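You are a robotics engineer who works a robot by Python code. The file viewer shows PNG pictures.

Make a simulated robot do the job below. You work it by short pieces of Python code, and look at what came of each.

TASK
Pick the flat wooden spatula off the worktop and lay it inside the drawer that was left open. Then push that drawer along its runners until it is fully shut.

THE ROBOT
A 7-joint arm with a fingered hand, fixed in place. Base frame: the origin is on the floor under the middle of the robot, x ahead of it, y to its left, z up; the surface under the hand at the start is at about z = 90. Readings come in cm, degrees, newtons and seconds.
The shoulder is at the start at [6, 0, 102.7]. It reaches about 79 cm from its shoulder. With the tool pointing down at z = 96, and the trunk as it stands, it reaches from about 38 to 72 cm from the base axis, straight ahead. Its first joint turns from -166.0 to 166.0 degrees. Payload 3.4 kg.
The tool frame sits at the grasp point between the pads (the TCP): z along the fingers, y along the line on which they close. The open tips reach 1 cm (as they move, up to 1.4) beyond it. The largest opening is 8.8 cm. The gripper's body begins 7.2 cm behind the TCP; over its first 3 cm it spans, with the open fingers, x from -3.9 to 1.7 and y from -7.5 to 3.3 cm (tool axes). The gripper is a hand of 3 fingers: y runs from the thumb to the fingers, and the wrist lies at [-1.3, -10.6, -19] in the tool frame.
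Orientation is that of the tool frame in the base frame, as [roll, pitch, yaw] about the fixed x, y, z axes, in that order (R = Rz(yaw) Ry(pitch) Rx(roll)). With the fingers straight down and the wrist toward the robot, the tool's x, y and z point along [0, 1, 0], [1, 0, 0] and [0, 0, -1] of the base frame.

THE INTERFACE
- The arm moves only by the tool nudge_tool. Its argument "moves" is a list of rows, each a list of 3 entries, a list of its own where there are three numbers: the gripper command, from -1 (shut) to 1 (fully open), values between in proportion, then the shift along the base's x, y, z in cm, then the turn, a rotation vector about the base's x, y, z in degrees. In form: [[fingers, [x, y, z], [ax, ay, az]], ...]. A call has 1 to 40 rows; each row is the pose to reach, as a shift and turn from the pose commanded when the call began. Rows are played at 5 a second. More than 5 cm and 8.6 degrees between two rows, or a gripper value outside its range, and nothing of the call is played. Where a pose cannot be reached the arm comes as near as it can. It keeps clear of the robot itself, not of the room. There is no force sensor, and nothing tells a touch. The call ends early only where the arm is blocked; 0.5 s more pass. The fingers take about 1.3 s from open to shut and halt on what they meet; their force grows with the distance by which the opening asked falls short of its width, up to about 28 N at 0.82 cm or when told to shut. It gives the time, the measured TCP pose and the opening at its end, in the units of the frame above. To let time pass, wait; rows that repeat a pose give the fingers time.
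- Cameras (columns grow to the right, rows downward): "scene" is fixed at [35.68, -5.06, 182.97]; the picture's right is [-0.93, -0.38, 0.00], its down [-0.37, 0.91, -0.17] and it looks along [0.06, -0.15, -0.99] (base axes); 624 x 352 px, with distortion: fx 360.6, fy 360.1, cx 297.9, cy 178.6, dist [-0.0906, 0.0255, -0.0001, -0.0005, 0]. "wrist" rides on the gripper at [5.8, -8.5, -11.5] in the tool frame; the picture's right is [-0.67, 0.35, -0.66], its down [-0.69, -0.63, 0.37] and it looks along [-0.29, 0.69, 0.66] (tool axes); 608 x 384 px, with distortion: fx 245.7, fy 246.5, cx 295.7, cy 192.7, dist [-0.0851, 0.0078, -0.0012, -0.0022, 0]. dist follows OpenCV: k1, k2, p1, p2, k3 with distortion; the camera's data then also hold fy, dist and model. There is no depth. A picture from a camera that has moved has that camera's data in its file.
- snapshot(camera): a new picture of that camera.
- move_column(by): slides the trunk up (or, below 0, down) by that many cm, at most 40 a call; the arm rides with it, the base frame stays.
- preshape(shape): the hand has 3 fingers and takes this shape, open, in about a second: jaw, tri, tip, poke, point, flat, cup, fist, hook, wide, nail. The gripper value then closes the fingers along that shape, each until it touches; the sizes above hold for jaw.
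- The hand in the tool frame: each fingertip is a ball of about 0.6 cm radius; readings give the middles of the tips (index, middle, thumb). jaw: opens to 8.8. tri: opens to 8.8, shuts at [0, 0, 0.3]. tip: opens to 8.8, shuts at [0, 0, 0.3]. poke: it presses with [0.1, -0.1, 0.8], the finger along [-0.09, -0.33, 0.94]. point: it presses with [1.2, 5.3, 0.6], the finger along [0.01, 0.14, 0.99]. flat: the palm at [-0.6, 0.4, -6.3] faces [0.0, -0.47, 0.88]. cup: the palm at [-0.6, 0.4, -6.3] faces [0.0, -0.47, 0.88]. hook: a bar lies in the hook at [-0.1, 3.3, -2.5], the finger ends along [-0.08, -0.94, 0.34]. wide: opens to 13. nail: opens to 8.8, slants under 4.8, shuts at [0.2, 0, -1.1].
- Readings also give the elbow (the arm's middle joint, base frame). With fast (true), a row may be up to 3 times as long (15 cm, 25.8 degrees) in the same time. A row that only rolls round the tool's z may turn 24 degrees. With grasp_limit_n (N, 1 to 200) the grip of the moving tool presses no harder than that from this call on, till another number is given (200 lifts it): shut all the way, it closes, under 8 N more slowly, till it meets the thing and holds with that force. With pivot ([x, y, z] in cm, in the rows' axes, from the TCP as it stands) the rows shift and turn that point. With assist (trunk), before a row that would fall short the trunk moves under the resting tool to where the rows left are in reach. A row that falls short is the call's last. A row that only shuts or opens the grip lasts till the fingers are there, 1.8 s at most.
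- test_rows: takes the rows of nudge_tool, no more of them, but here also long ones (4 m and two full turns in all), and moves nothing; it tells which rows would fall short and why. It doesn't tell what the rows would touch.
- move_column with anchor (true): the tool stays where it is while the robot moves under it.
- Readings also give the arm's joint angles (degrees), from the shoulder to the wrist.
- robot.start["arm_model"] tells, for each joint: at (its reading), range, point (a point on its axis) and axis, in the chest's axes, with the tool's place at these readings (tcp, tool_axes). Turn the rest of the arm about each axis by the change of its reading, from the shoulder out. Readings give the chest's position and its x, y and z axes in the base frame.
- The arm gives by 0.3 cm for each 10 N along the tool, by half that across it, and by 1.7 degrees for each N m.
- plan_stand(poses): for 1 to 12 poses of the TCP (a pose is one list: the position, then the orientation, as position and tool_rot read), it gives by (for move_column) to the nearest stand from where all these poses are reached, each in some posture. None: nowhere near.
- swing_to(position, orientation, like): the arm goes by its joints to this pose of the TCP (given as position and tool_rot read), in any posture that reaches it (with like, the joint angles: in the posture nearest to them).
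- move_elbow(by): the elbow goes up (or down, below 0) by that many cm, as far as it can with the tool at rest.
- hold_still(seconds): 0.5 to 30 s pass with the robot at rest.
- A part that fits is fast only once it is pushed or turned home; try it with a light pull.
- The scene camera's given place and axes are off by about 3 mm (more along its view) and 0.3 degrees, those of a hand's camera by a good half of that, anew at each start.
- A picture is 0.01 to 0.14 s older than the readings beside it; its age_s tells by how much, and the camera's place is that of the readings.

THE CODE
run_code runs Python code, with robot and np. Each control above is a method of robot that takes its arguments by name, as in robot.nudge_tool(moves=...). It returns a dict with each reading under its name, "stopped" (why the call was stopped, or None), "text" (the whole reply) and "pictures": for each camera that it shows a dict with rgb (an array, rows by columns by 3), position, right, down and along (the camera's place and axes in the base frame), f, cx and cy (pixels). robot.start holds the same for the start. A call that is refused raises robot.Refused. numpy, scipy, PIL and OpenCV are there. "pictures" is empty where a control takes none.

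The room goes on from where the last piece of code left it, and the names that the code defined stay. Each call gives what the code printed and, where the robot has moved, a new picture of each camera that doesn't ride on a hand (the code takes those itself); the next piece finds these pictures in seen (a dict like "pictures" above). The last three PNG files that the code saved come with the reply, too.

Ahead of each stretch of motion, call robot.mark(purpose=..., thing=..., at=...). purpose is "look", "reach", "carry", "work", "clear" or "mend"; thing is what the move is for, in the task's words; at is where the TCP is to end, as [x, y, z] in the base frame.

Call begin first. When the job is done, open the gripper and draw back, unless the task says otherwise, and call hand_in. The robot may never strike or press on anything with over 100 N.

Request:
begin()

```text
The code runs in /workdir/runs/start0.
t: 0.0
position: [26.09, -34.48, 111.79]
tool_rot: [179.9, 0.0, 90.0]
opening: 8.73
shape: jaw
fingertips: [[0.49, 4.93, 0.18], [-0.83, 5.05, 0.31], [0.03, -4.98, 0.11]]
joint angles: [71.6, 5.3, -3.6, 86.5, 36.5, 79.7, -79.1]
elbow: [7.36, -5.5, 128.42]
trunk travel left (down, up): [-50.0, 9.0]
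chest position: [-0.16, -0.1, 102.74]
chest axes: [[1.0, 0.0, 0.0007], [0.0, 1.0, 0.0], [-0.0007, 0.0, 1.0]]
at 0 s; pictures: scene
```

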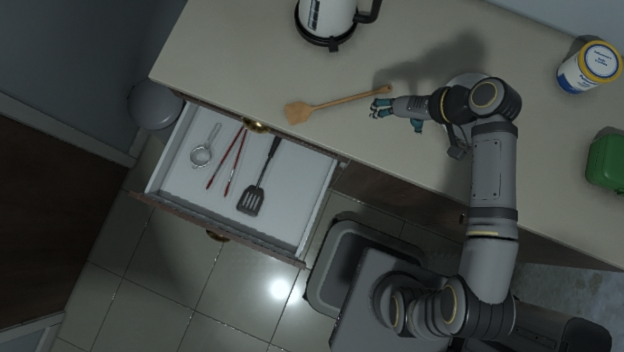

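```python
import numpy as np, cv2
from PIL import Image
s=robot.start
for k,v in s.items():
    if k not in('pictures',): print(k, v)
for k,v in s['pictures'].items():
    print(k,{a:b for a,b in v.items() if a!='rgb'})
sc=robot.snapshot(camera='scene')['pictures']['scene']
Image.fromarray(sc['rgb']).resize((1872,1056),Image.LANCZOS).save('s0.png')
w=robot.snapshot(camera='wrist')['pictures']['wrist']
print({a:b for a,b in w.items() if a!='rgb'})
Image.fromarray(w['rgb']).resize((1216,768),Image.LANCZOS).save('w0.png')
Image.fromarray(sc['rgb'][60:290,120:440]).resize((1600,1150),Image.LANCZOS).save('s1.png')
```

```text
stopped None
text t: 0.0
position: [26.09, -34.48, 111.79]
tool_rot: [179.9, 0.0, 90.0]
opening: 8.73
shape: jaw
fingertips: [[0.49, 4.93, 0.18], [-0.83, 5.05, 0.31], [0.03, -4.98, 0.11]]
joint angles: [71.6, 5.3, -3.6, 86.5, 36.5, 79.7, -79.1]
elbow: [7.36, -5.5, 128.42]
trunk travel left (down, up): [-50.0, 9.0]
chest position: [-0.16, -0.1, 102.74]
chest axes: [[1.0, 0.0, 0.0007], [0.0, 1.0, 0.0], [-0.0007, 0.0, 1.0]]
t 0.0
position [26.09, -34.48, 111.79]
tool_rot [179.9, 0.0, 90.0]
opening 8.73
shape jaw
fingertips [[0.49, 4.93, 0.18], [-0.83, 5.05, 0.31], [0.03, -4.98, 0.11]]
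joint angles [71.6, 5.3, -3.6, 86.5, 36.5, 79.7, -79.1]
elbow [7.36, -5.5, 128.42]
trunk travel left (down, up) [-50.0, 9.0]
chest position [-0.16, -0.1, 102.74]
chest axes [[1.0, 0.0, 0.0007], [0.0, 1.0, 0.0], [-0.0007, 0.0, 1.0]]
arm_model {'at': [71.56, 5.26, -3.59, 86.46, 36.55, 79.74, -79.07], 'range': [[-164.0, 164.0], [-84.0, 118.0], [-147.0, 147.0], [2.0, 147.0], [-164.0, 164.0], [-115.0, 115.0], [-172.0, 172.0]], 'point': [[6.06, 0.0, -15.32], [6.08, 0.0, 0.03], [6.31, -0.68, 7.81], [7.72, -5.56, 25.64], [10.32, -15.26, 28.77], [15.73, -35.67, 28.13], [19.93, -35.67, 22.53]], 'axis': [[-0.0007, 0.0, -1.0], [0.9487, 0.3163, -0.0007], [0.0297, -0.087, 0.9958], [0.9665, 0.2564, -0.0065], [0.2561, -0.9662, -0.0302], [0.7848, 0.1896, 0.59], [0.6009, -0.0001, -0.7993]], 'slides': [False, False, False, False, False, False, False], 'tcp': [26.3, -34.4, 9.14], 'tool_axes': [[0.0, 1.0, 0.0], [1.0, 0.0, -0.0011], [-0.0011, 0.0, -1.0]]}
scene {'position': array([ 35.68,  -5.06, 182.97]), 'right': array([-0.9259, -0.3777,  0.    ]), 'down': array([-0.3725,  0.9131, -0.1657]), 'along': array([ 0.0626, -0.1534, -0.9862]), 'f': 360.6, 'cx': 297.9, 'cy': 178.6, 'fy': 360.1, 'dist': array([-0.0906,  0.0255, -0.0001, -0.0005,  0.    ]), 'model': 'radial', 'age_s': 0.03}
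wrist {'position': array([ 17.59, -28.55, 123.24]), 'right': array([ 0.3489, -0.6695,  0.6558]), 'down': array([-0.6284, -0.6863, -0.3663]), 'along': array([ 0.6954, -0.2843, -0.6601]), 'f': 245.7, 'cx': 295.7, 'cy': 192.7, 'fy': 246.5, 'dist': array([-0.0851,  0.0078, -0.0012, -0.0022,  0.    ]), 'model': 'radial', 'age_s': 0.033}
{'position': array([ 17.59, -28.55, 123.24]), 'right': array([ 0.3489, -0.6695,  0.6558]), 'down': array([-0.6284, -0.6863, -0.3663]), 'along': array([ 0.6954, -0.2843, -0.6601]), 'f': 245.7, 'cx': 295.7, 'cy': 192.7, 'fy': 246.5, 'dist': array([-0.0851,  0.0078, -0.0012, -0.0022,  0.    ]), 'model': 'radial', 'age_s': 0.033}
at 0 s; pictures: s0.png, w0.png, s1.png
```

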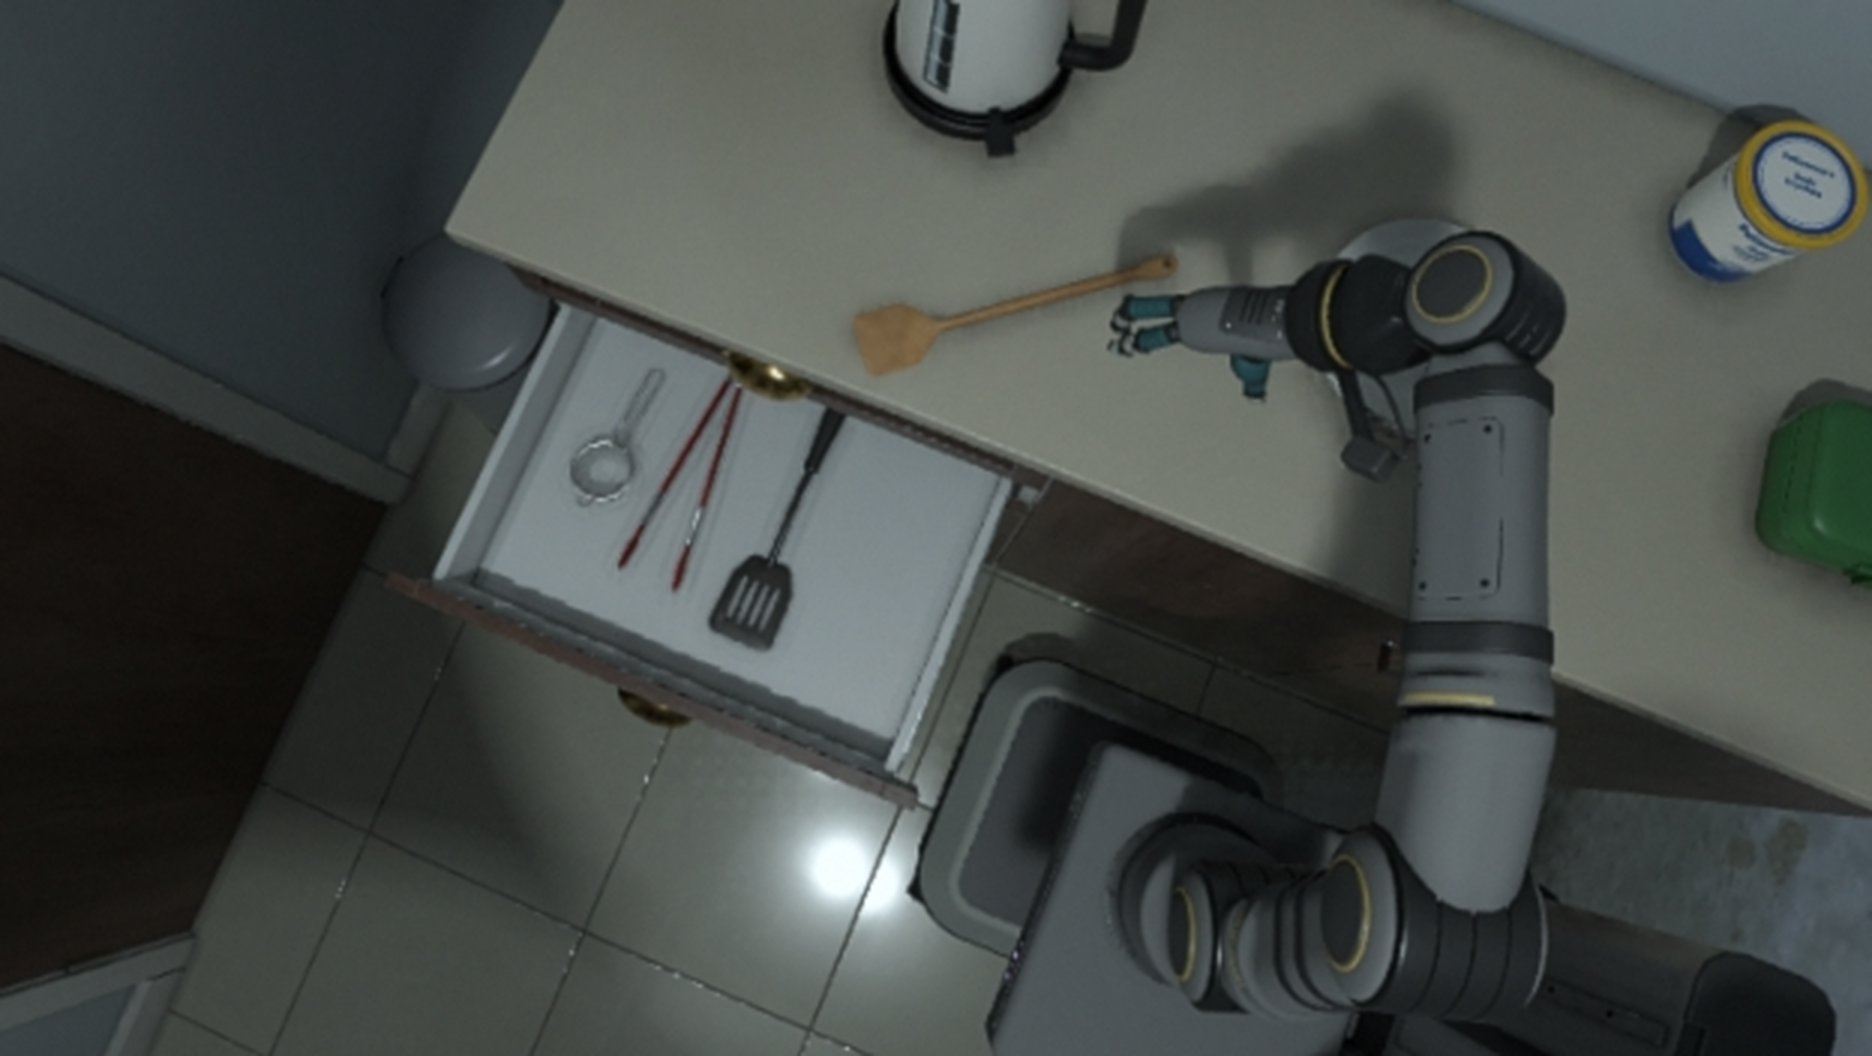

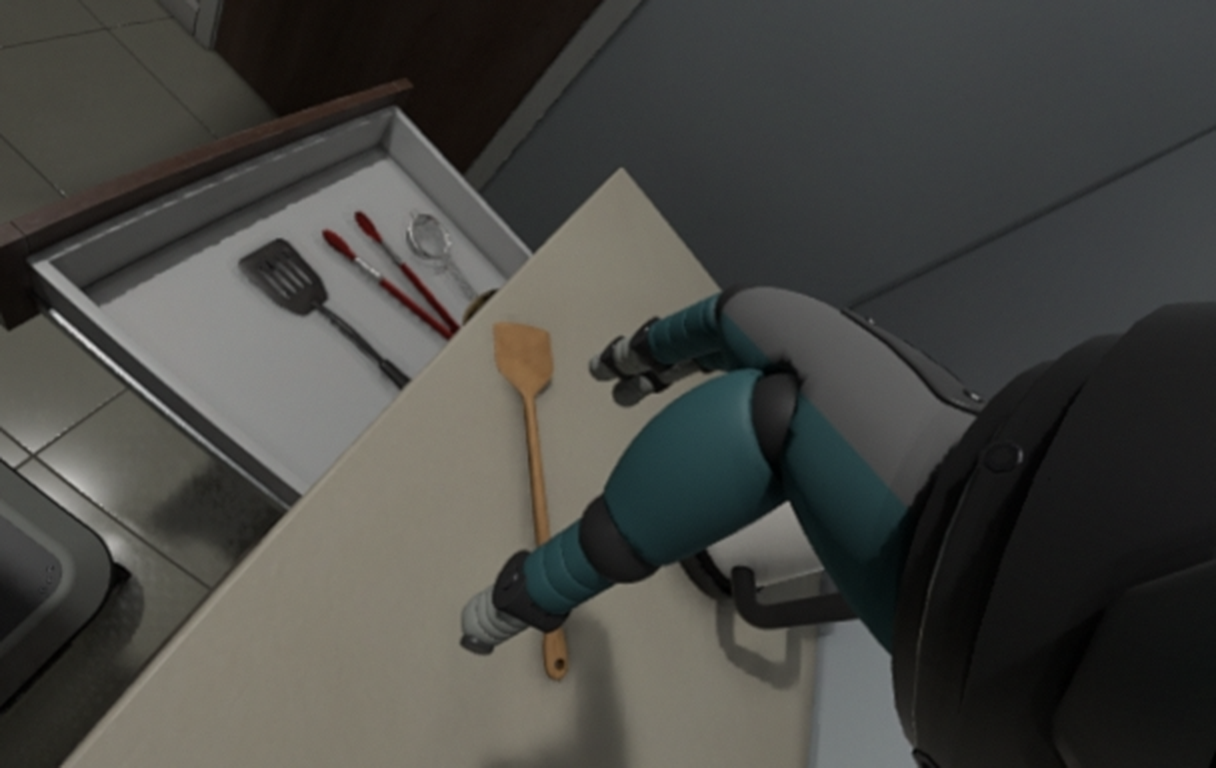

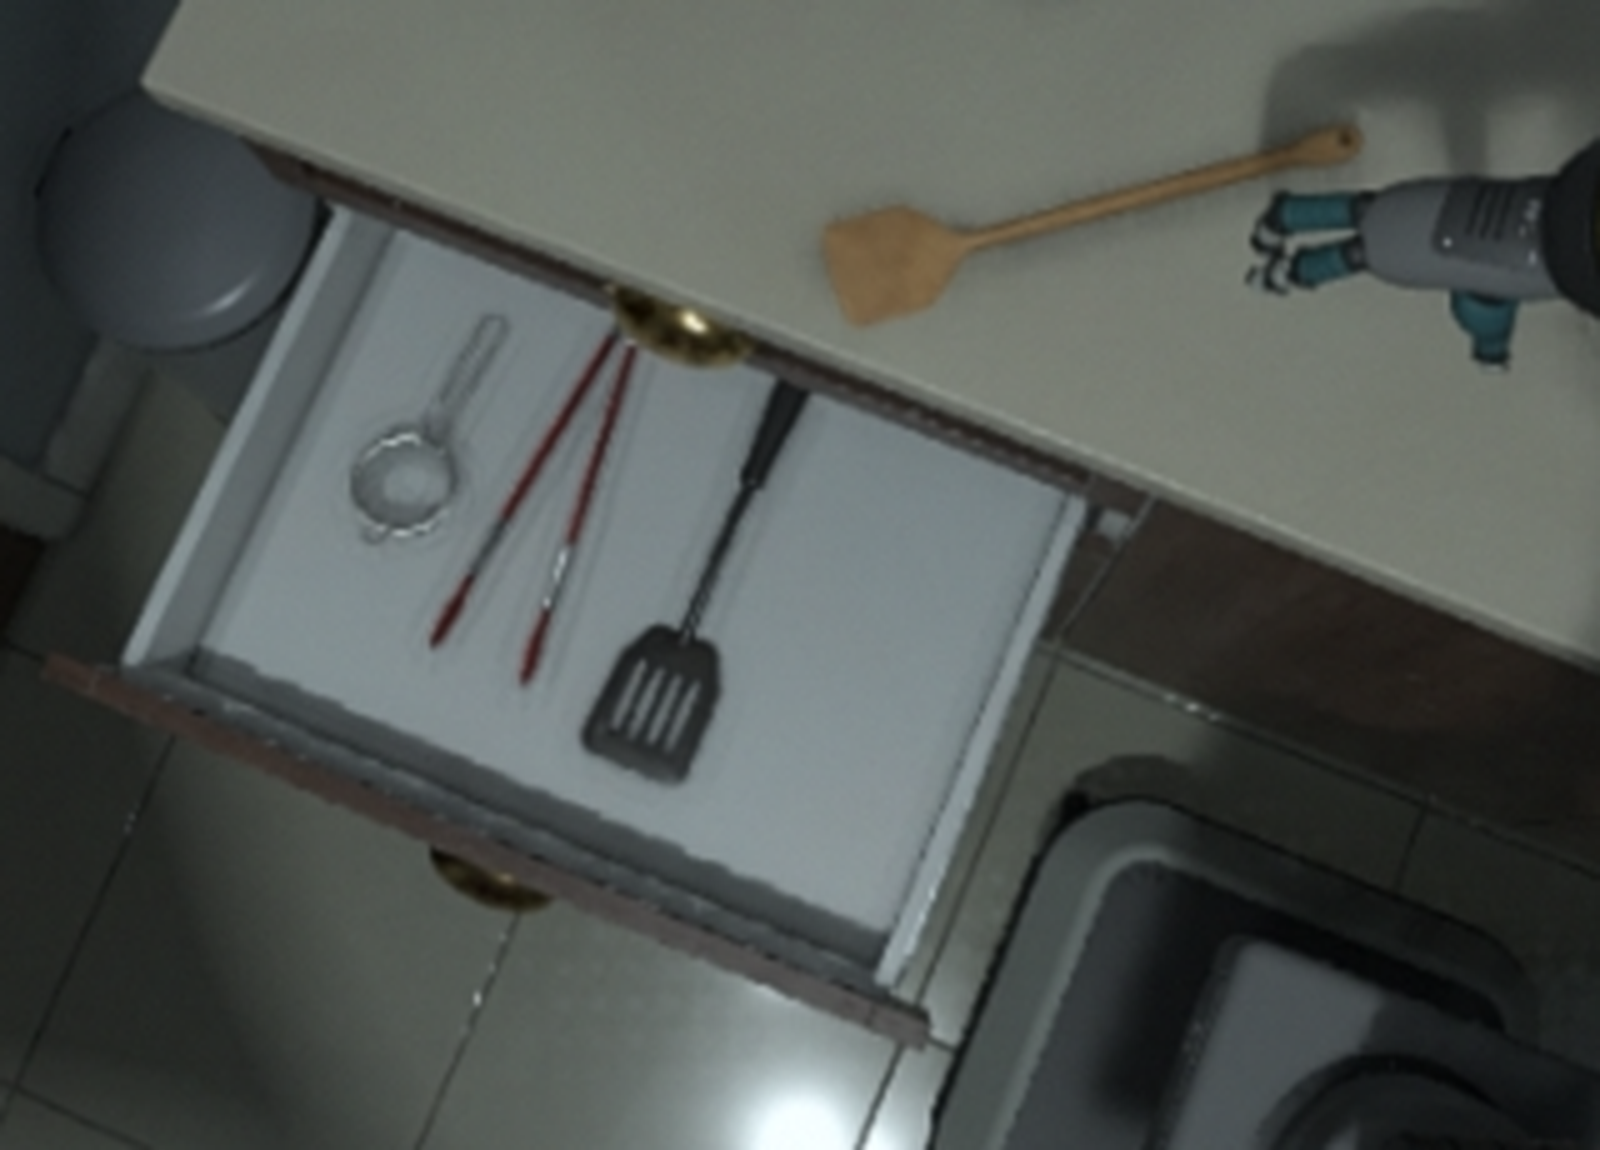

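```python
from scipy.spatial.transform import Rotation as Rot
def K(c): return np.array([[c['f'],0,c['cx']],[0,c['fy'],c['cy']],[0,0,1.]])
def ray(c,uv):
    p=cv2.undistortPointsIter(np.array([[uv]],float),K(c),np.array(c['dist'],float),None,None,(3,100,1e-9))[0,0]
    d=p[0]*np.array(c['right'])+p[1]*np.array(c['down'])+np.array(c['along'])
    return np.array(c['position'],float),d/np.linalg.norm(d)
def onz(c,uv,z):
    o,d=ray(c,uv); return o+d*(z-o[2])/d[2]
def onplane(c,uv,ax,val):
    o,d=ray(c,uv); return o+d*(val-o[ax])/d[ax]
def tri(*obs):
    A=np.zeros((3,3));b=np.zeros(3);rs=[]
    for c,uv in obs:
        o,d=ray(c,uv);M=np.eye(3)-np.outer(d,d);A+=M;b+=M@o;rs.append((o,M))
    p=np.linalg.solve(A,b)
    return p,[round(float(np.linalg.norm(M@(p-o))),2) for o,M in rs]
def proj(c,P):
    P=np.atleast_2d(np.array(P,float))-c['position']
    Q=np.c_[P@c['right'],P@c['down'],P@c['along']]
    return cv2.projectPoints(Q,np.zeros(3),np.zeros(3),K(c),np.array(c['dist'],float))[0][:,0]
def un(p,k,o=(0,0)): return ((p[0]+.5)/k-.5+o[0],(p[1]+.5)/k-.5+o[1])
def crop(c,x0,y0,x1,y1,k,name,gam=1.0):
    a=c['rgb'][y0:y1,x0:x1].astype(float)/255
    a=(a**gam*255).astype(np.uint8)
    Image.fromarray(a).resize(((x1-x0)*k,(y1-y0)*k),Image.BICUBIC).save(name)
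np.set_printoptions(precision=2,suppress=True)
sc0,w0=sc,w
pairs={'top corner':((446,232),(622,168)),'hole':((1168,265),(560,665)),'bladeA':((853,320),(547,330)),'bladeB':((872,376),(496,323)),
'neck':((940,325),(529,397)),
'dr far top':((437,578),(397,108)),'dr near top':((890,770),(32,262)),'floor far':((478,570),(385,150)),'tong1':((622,568),(358,213)),'tong2':((676,590),(325,231)),
'front far':((388,580),(410,82)),'blk1':((711,625),(283,240)),'blk2':((770,650),(240,262))}
for k,(a,b) in pairs.items():
    print(k,*tri((sc,un(a,3)),(w,un(b,2))))
crop(sc,270,70,410,140,10,'a.png')
crop(w,210,140,330,350,6,'b.png')
crop(w,0,20,290,270,5,'c.png',0.7)
```

```text
top corner [ 91.39 -30.19  89.81] [0.33, 0.33]
hole [ 28.16 -51.47  91.19] [0.47, 0.47]
bladeA [ 52.29 -35.72  91.36] [0.35, 0.35]
bladeB [ 48.79 -31.74  90.72] [0.34, 0.34]
neck [ 44.96 -38.17  91.12] [0.47, 0.47]
dr far top [86.13  0.3  70.17] [0.4, 0.4]
dr near top [33.81  0.21 70.64] [0.37, 0.37]
floor far [85.12 -1.87 63.24] [0.59, 0.59]
tong1 [69.83 -8.61 64.39] [0.21, 0.21]
tong2 [63.13 -8.61 64.68] [0.26, 0.26]
front far [89.92  2.27 72.61] [0.25, 0.25]
blk1 [58.15 -6.55 63.64] [0.28, 0.28]
blk2 [50.95 -6.58 64.67] [0.16, 0.16]
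at 0 s; pictures: a.png, b.png, c.png
```

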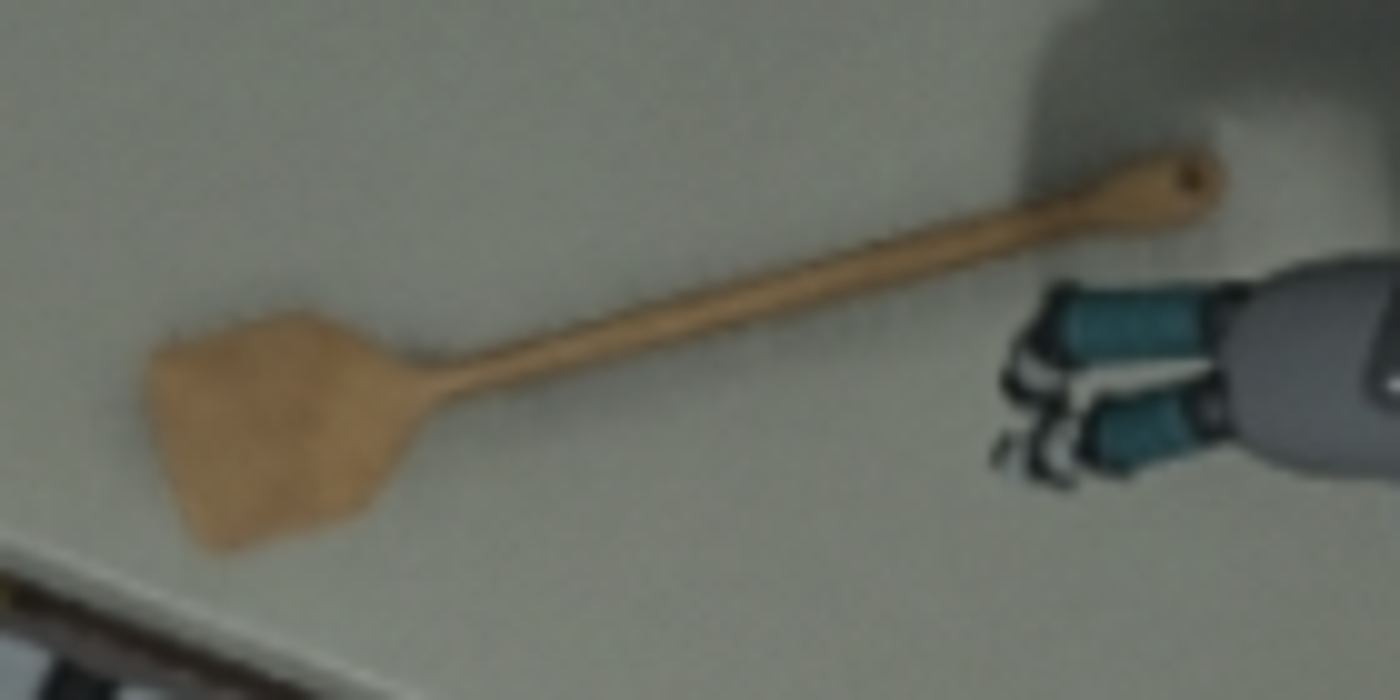

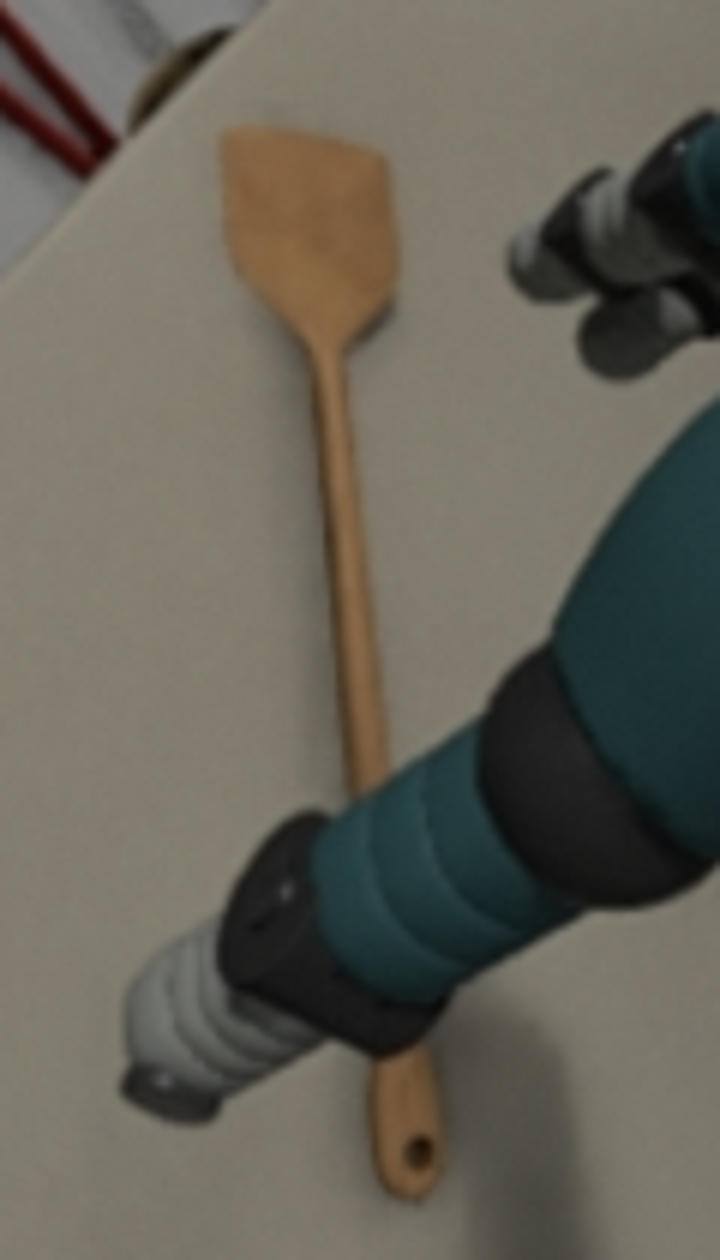

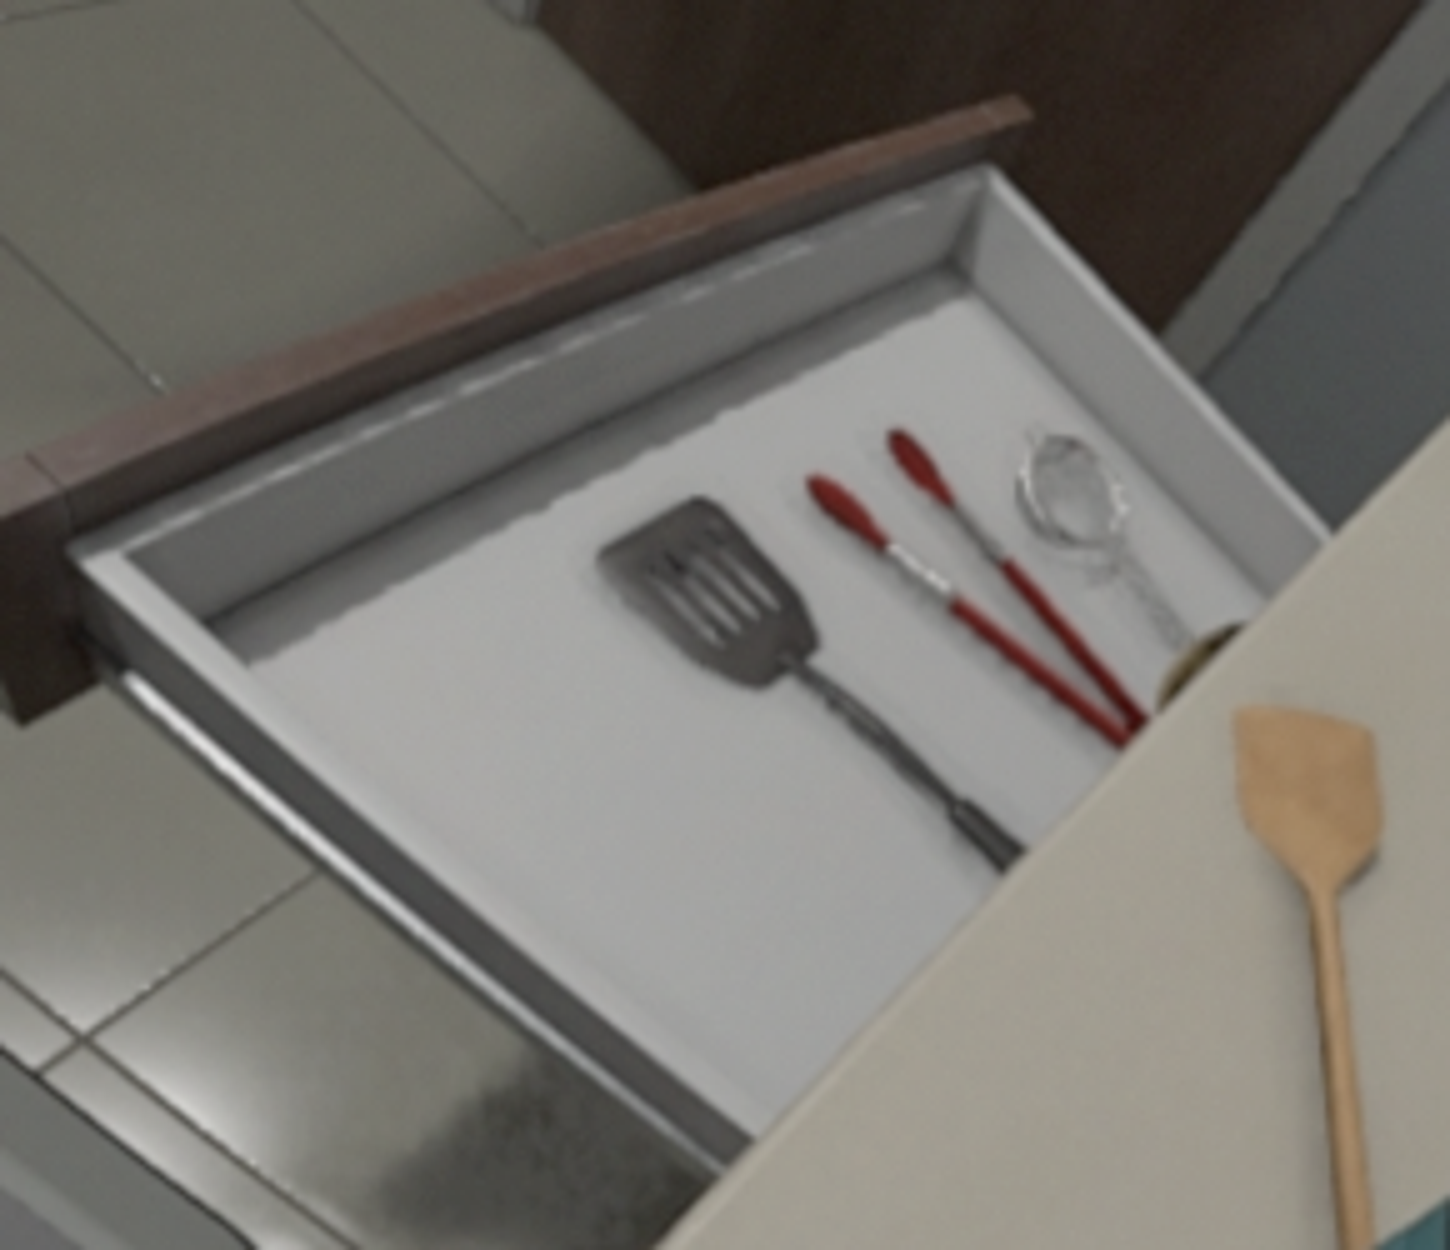

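```python
def rect(c,z,x0,x1,y0,y1,k=30,gam=0.8,step=2):
    xs=np.arange(x0,x1,1/k);ys=np.arange(y1,y0,-1/k)
    X,Y=np.meshgrid(xs,ys);P=np.c_[X.ravel(),Y.ravel(),np.full(X.size,z)]
    Pp=P-c['position'];Q=np.c_[Pp@c['right'],Pp@c['down'],Pp@c['along']]
    x=Q[:,0]/Q[:,2];y=Q[:,1]/Q[:,2];r2=x*x+y*y;k1,k2,p1,p2,k3=c['dist']
    f=1+k1*r2+k2*r2*r2
    u=(x*f+2*p1*x*y+p2*(r2+2*x*x))*c['f']+c['cx'];v=(y*f+p1*(r2+2*y*y)+2*p2*x*y)*c['fy']+c['cy']
    u[(Q[:,2]<=0)|(r2>4)]=-10
    im=cv2.remap(c['rgb'],u.reshape(X.shape).astype(np.float32),v.reshape(X.shape).astype(np.float32),cv2.INTER_CUBIC)
    im=((im/255.)**gam*255).astype(np.uint8)
    ov=im.copy()
    for gx in range(int(np.ceil(x0/step))*step,int(x1),step):
        cv2.line(ov,(int((gx-x0)*k),0),(int((gx-x0)*k),im.shape[0]),(0,255,255),1)
    for gy in range(int(np.ceil(y0/step))*step,int(y1),step):
        cv2.line(ov,(0,int((y1-gy)*k)),(im.shape[1],int((y1-gy)*k)),(0,255,255),1)
    im=cv2.addWeighted(im,.8,ov,.2,0)
    for gx in range(int(np.ceil(x0/step))*step,int(x1),step): cv2.putText(im,str(gx),(int((gx-x0)*k)+2,12),0,.4,(255,255,0),1)
    for gy in range(int(np.ceil(y0/step))*step,int(y1),step): cv2.putText(im,str(gy),(2,int((y1-gy)*k)-2),0,.4,(255,255,0),1)
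    return im
def avg(cam,n=6):
    cs=[robot.snapshot(camera=cam)['pictures'][cam] for i in range(n)]
    c=dict(cs[0]);c['rgb']=np.mean([x['rgb'].astype(float) for x in cs],0).round().astype(np.uint8);return c
sc0=avg('scene');w0=avg('wrist')
Image.fromarray(np.hstack([rect(sc0,90.9,24,56,-56,-26),rect(w0,90.9,24,56,-56,-26)])).save('a.png')
Image.fromarray(np.hstack([rect(sc0,70.4,26,66,-40,8,k=22),rect(w0,70.4,26,66,-40,8,k=22)])).save('b.png')
crop(sc0,300,130,380,200,16,'c.png',0.6)
```

```text
at 0 s; pictures: a.png, b.png, c.png
```

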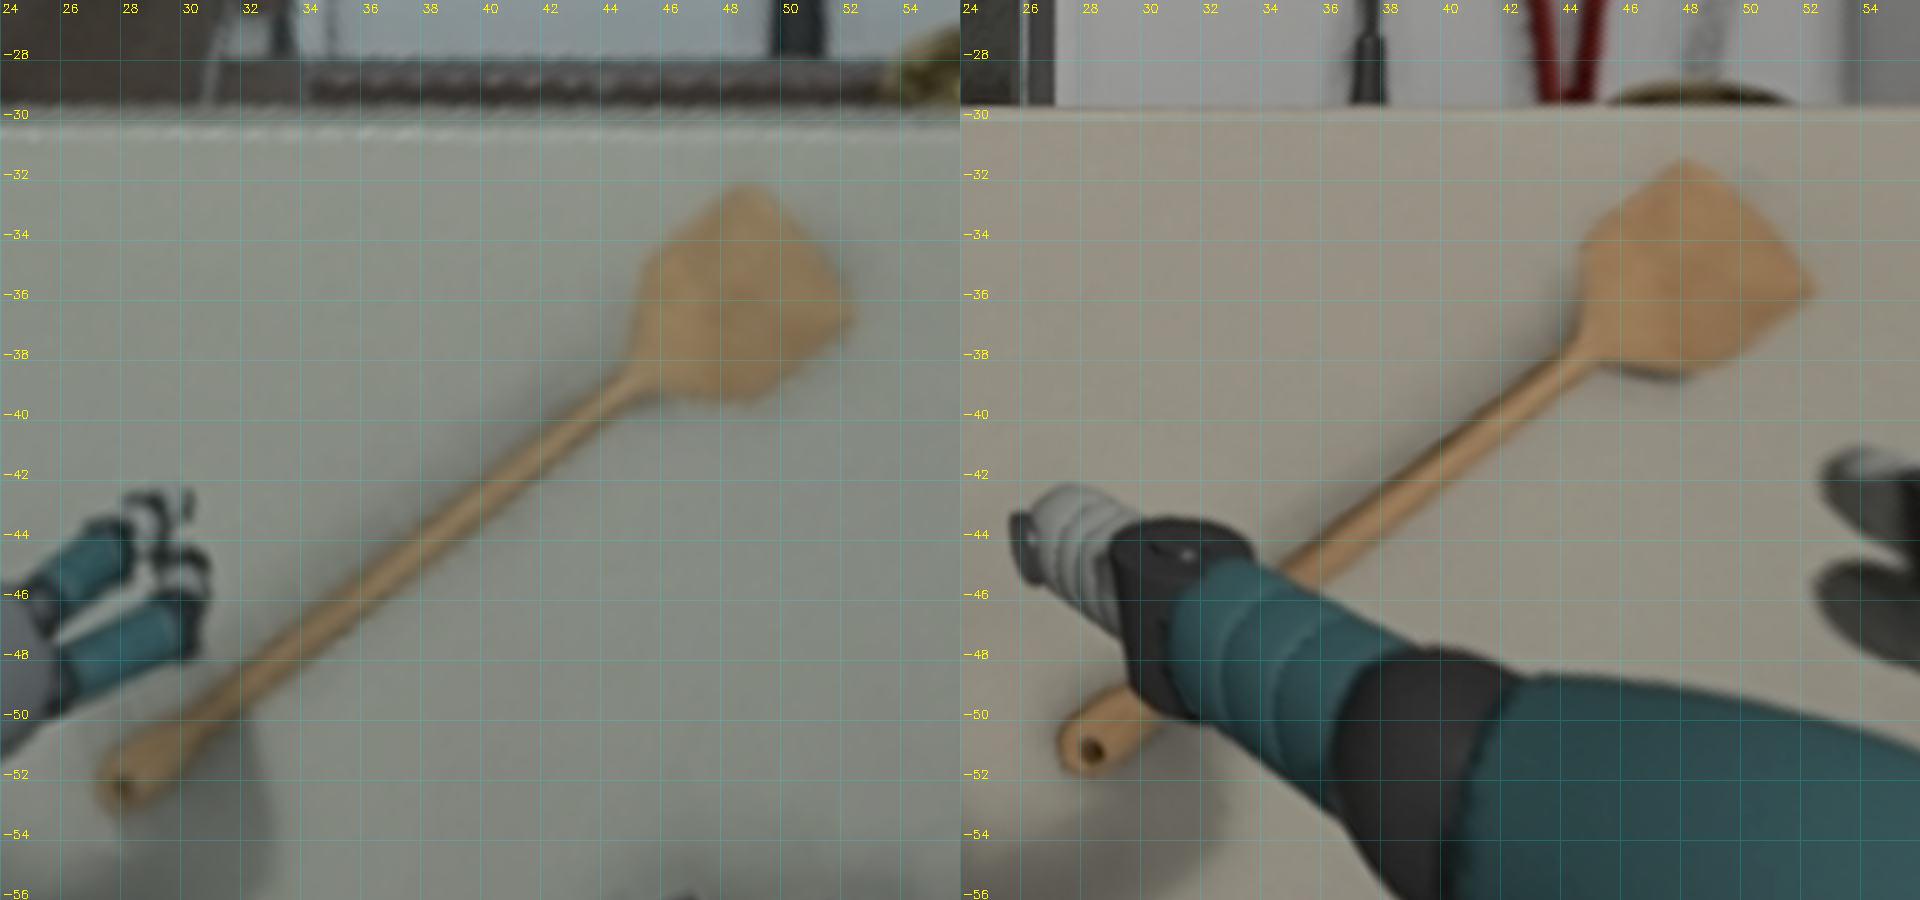

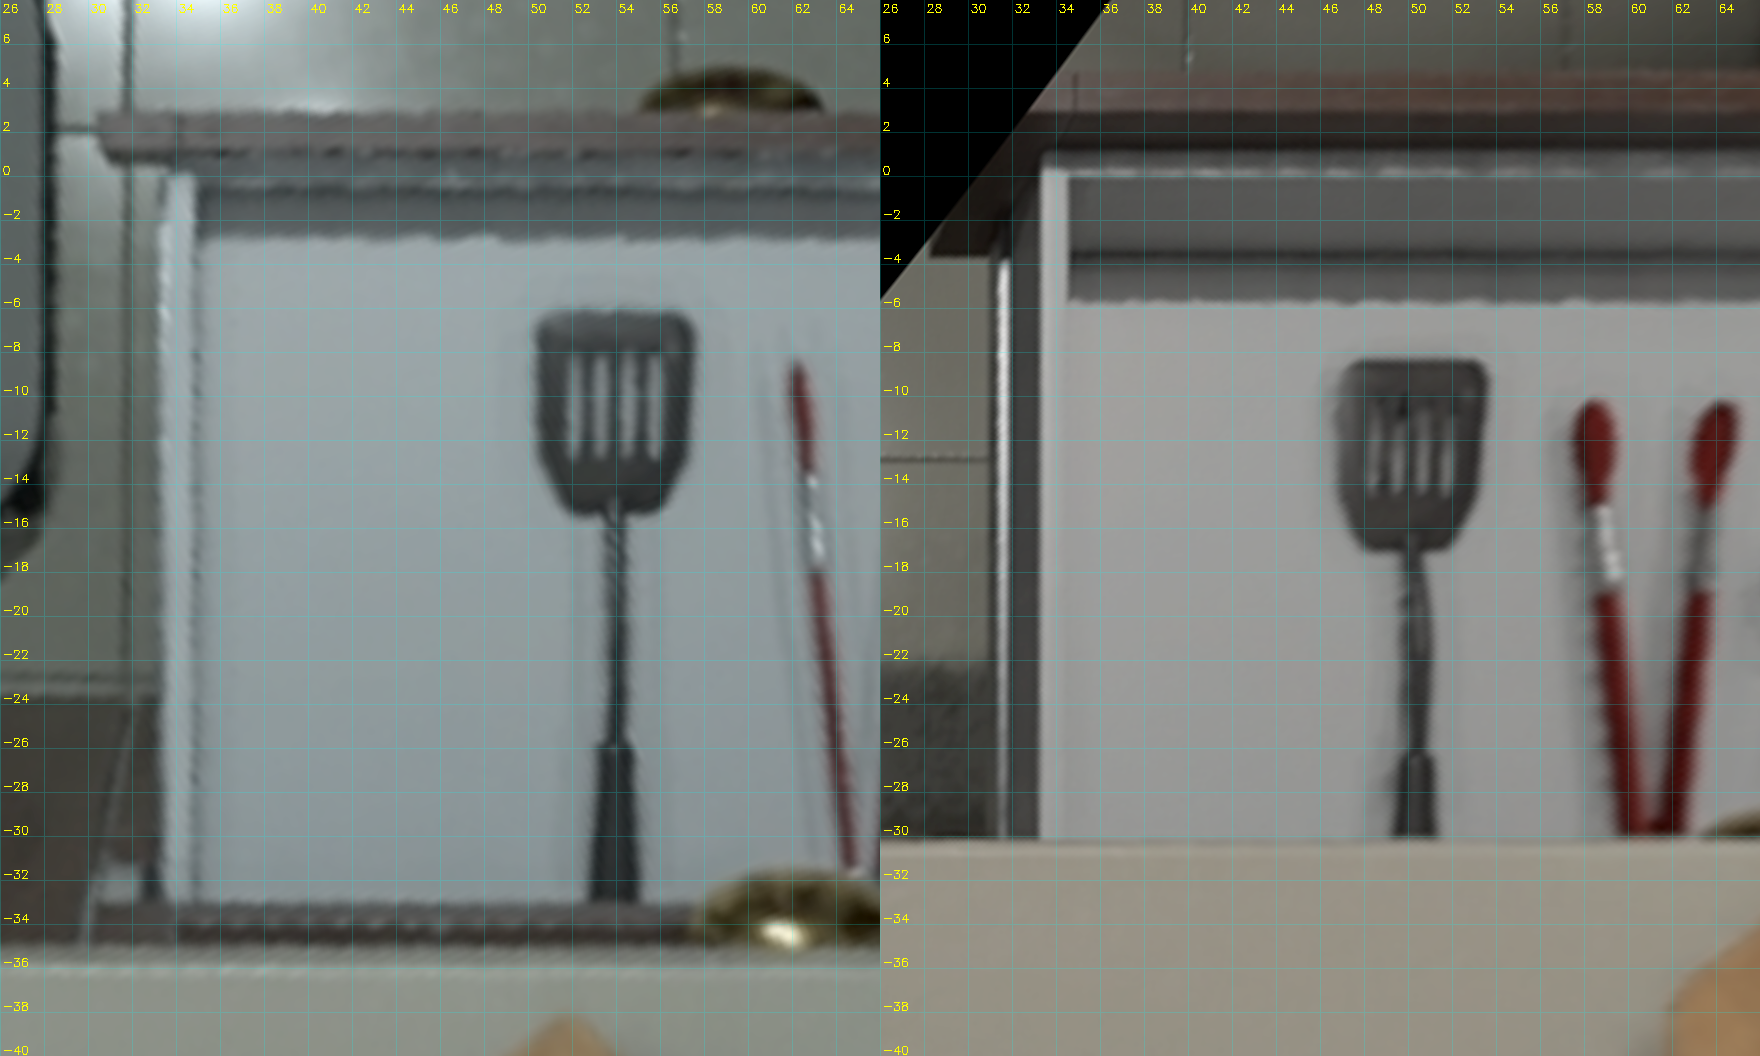

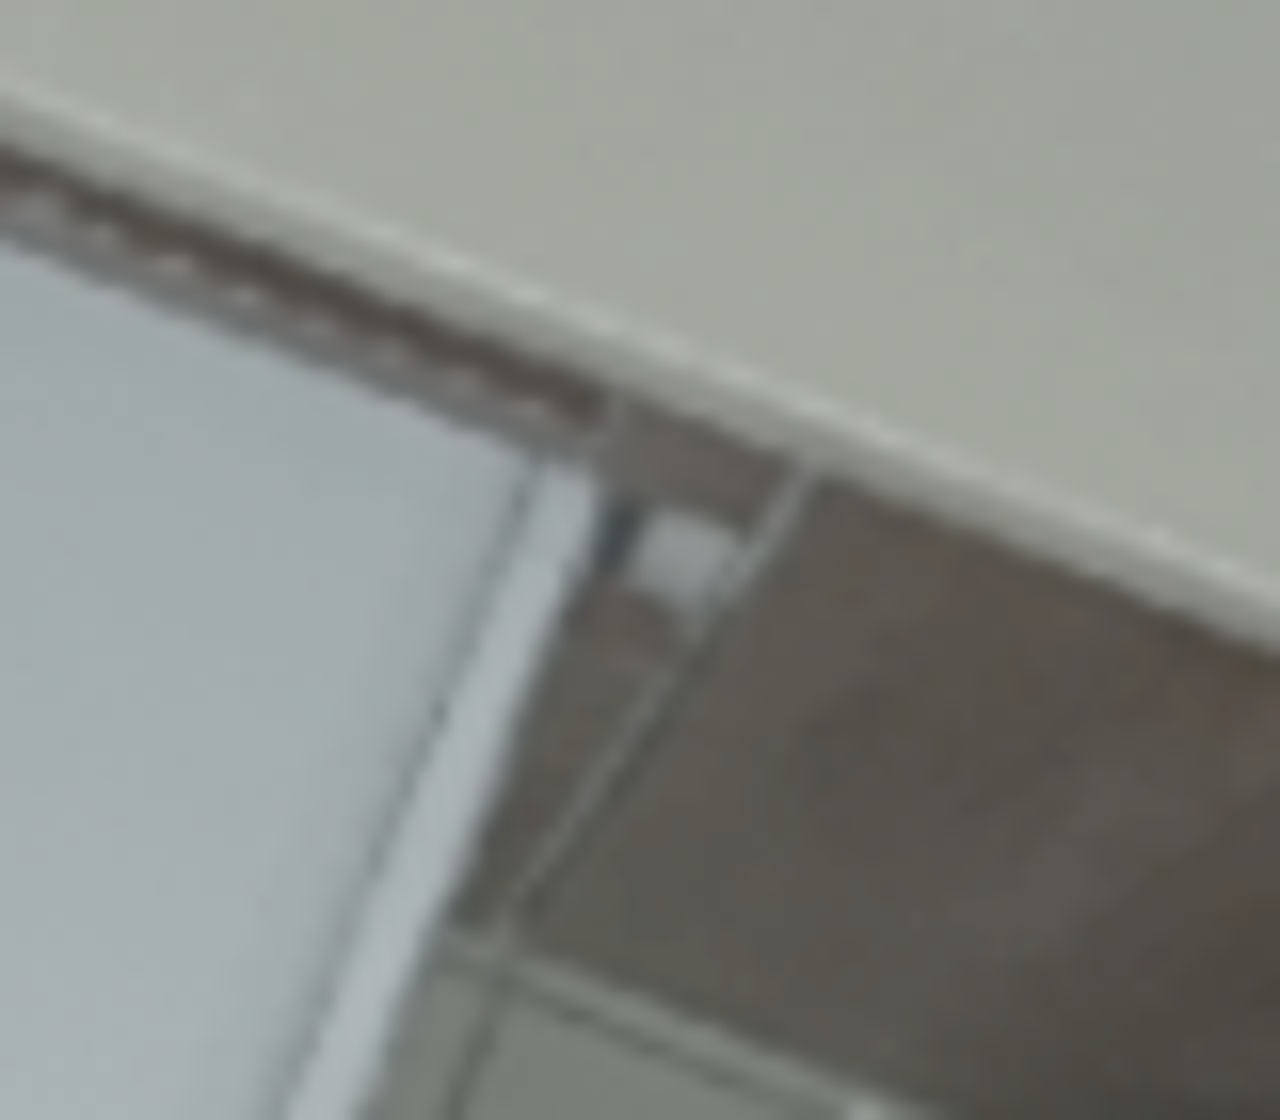

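```python
def Rm(rpy): return Rot.from_euler('xyz',rpy,degrees=True)
def rpy(R): return R.as_euler('xyz',degrees=True)
def Rz(a): return Rot.from_euler('z',a,degrees=True)
def Rx(a): return Rot.from_euler('x',a,degrees=True)
def Ry(a): return Rot.from_euler('y',a,degrees=True)
def down(yaw): return Rm([180,0,yaw])
cmdP=np.array([26.09,-34.48,111.79]);cmdR=down(90)
def rows_to(poses,P0=None,R0=None):
    P0=cmdP if P0 is None else P0;R0=cmdR if R0 is None else R0
    return [[float(g),[float(x) for x in np.array(p)-P0],[float(x) for x in (R*R0.inv()).as_rotvec(degrees=True)]] for g,p,R in poses]
G=[40.6,-41.7,91]
for name,Rp in [('yaw0 t30',Rx(-30)*down(0)),('yaw45 t30',Rx(-30)*down(45)),('yaw30 t35',Rx(-35)*down(30)),('yaw60 t35',Rx(-35)*down(60)),('yaw90 t40',Rx(-40)*down(90))]:
    print(name,Rp.apply([0,0,1]),Rp.apply([-1.3,-10.6,-19]),Rp.apply([5.8,-8.5,-11.5]))
    poses=[(0,[40.6,-41.7,99],down(38.4)),(0,G,down(38.4)),(0,[40.6,-41.7,97],down(38.4)),(0,[43,-10,96],down(90)),(0,[43,-11,76],Rx(10)*down(90)),(0,[43,-16,64.5],down(90)),(0,[43,-14,78],down(90)),(0,[48,7,78],Rp),(0,[50,7,67],Rp),(0,[50,-32,67],Rp)]
    r=robot.test_rows(moves=rows_to(poses))
    print(r['text'])
    print(robot.plan_stand(poses=[list(map(float,p))+list(map(float,rpy(R))) for g,p,R in poses])['text'])
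```

```text
yaw0 t30 [ 0.   -0.5  -0.87] [-1.3  18.68 11.15] [ 5.8  13.11  5.71]
every row is in reach
fingertips at the last pose, as now bent (base frame): [[50.6, -36.3, 69.3], [49.2, -36.4, 69.3], [50.1, -27.6, 64.4]]
by: -10.0
yaw45 t30 [ 0.   -0.5  -0.87] [-8.41 15.2  13.17] [-1.91 14.51  4.9 ]
every row is in reach
fingertips at the last pose, as now bent (base frame): [[53.9, -34.7, 68.4], [53.0, -35.7, 68.9], [46.6, -28.9, 65.2]]
by: 0.0
yaw30 t35 [ 0.   -0.57 -0.82] [-6.43 17.89 10.67] [ 0.77 15.    3.53]
every row is in reach
fingertips at the last pose, as now bent (base frame): [[53.0, -35.3, 69.2], [51.8, -36.0, 69.5], [47.6, -28.4, 64.5]]
by: 0.0
yaw60 t35 [ 0.   -0.57 -0.82] [-9.83 14.32 13.17] [-4.46 14.19  4.1 ]
every row is in reach
fingertips at the last pose, as now bent (base frame): [[54.6, -33.7, 68.0], [54.0, -34.8, 68.7], [45.8, -29.9, 65.5]]
by: 0.0
yaw90 t40 [ 0.   -0.64 -0.77] [-10.6   11.22  15.39] [-8.5  11.84  5.08]
every row is in reach
fingertips at the last pose, as now bent (base frame): [[55.0, -31.7, 66.6], [55.1, -32.8, 67.4], [45.1, -32.0, 67.0]]
by: 0.0
at 0 s; pictures: scene
```

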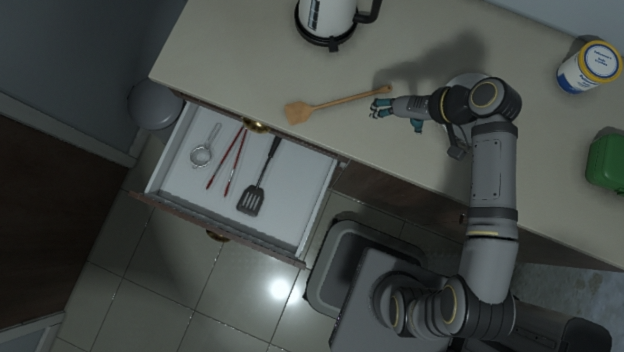

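```python
from scipy.interpolate import PchipInterpolator
cmdG=1.0
def path(wps,step=3.5,ang=7.0,P0=None,R0=None,g0=None,nmin=3):
    P0=cmdP if P0 is None else P0;R0=cmdR if R0 is None else R0;g0=cmdG if g0 is None else g0
    V=[np.r_[g0,P0,0,0,0]]+[np.r_[g,p,(R*R0.inv()).as_rotvec(degrees=True)] for g,p,R in wps]
    V=np.array(V);d=np.diff(V,axis=0)
    c=np.maximum(np.maximum(np.linalg.norm(d[:,1:4],axis=1)/step,np.linalg.norm(d[:,4:],axis=1)/ang),1e-3)
    s=np.r_[0,np.cumsum(c)];f=PchipInterpolator(s,V)
    ss=np.linspace(0,s[-1],600);X=f(ss);d=np.diff(X,axis=0)
    L=np.r_[0,np.cumsum(np.maximum(np.maximum(np.linalg.norm(d[:,1:4],axis=1)/step,np.linalg.norm(d[:,4:],axis=1)/ang),1e-6))]
    n=max(nmin,int(np.ceil(L[-1]+1.5)))
    v=np.ones(n)
    if n>=4: v[0]=.45;v[1]=.85;v[-1]=.35;v[-2]=.8
    u=np.cumsum(v)/v.sum()*L[-1]
    X=f(np.interp(u,L,ss))
    return [(float(np.clip(x[0],-1,1)),x[1:4],Rot.from_rotvec(x[4:],degrees=True)*R0) for x in X]
def show(r):
    print({k:r[k] for k in ('t','position','tool_rot','opening','fingertips','joint angles','elbow','chest position','stopped') if k in r})
def go(poses,**kw):
    global cmdP,cmdR,cmdG,last
    r=robot.nudge_tool(moves=rows_to(poses),**kw);last=r
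    show(r)
    if r['stopped']: print('STOPPED',r['text'])
    cmdG,cmdP,cmdR=poses[-1][0],np.array(poses[-1][1],float),poses[-1][2]
    return r
robot.mark(purpose='reach',thing='flat wooden spatula',at=[40.4,-41.7,91.0])
r=robot.preshape(shape='nail');show(r)
ps=path([(-0.1,[37.5,-40.2,103],down(50)),(-0.42,[40.4,-41.7,96.0],down(38.2))])
print(len(ps))
r=go(ps)
w1=avg('wrist');sc1=avg('scene')
crop(w1,0,0,608,384,3,'a.png',0.8)
Image.fromarray(np.hstack([rect(w0,90.7,24,56,-56,-26),rect(w1,90.7,24,56,-56,-26)])).save('b.png')
```

```text
{'t': 0.9, 'position': [26.1, -34.44, 111.78], 'tool_rot': [179.8, 0.0, 90.0], 'opening': 8.84, 'fingertips': [[0.15, 4.94, 0.18], [-0.74, -0.35, -3.5], [0.03, -4.98, 0.11]], 'joint angles': [71.6, 5.2, -3.6, 86.6, 36.6, 79.7, -79.1], 'elbow': [7.59, -5.36, 128.41], 'chest position': [-0.16, -0.1, 102.74], 'stopped': None}
10
{'t': 3.5, 'position': [40.37, -41.81, 95.95], 'tool_rot': [-179.9, -0.1, 38.2], 'opening': 2.41, 'fingertips': [[0.22, 1.62, -1.1], [-0.78, -0.28, -4.02], [0.09, -1.76, -1.17]], 'joint angles': [44.6, 24.8, -9.2, 90.3, 8.1, 28.4, -5.7], 'elbow': [15.69, -10.58, 124.69], 'chest position': [-0.12, -0.11, 102.74], 'stopped': None}
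at 4 s; pictures: scene, a.png, b.png
```

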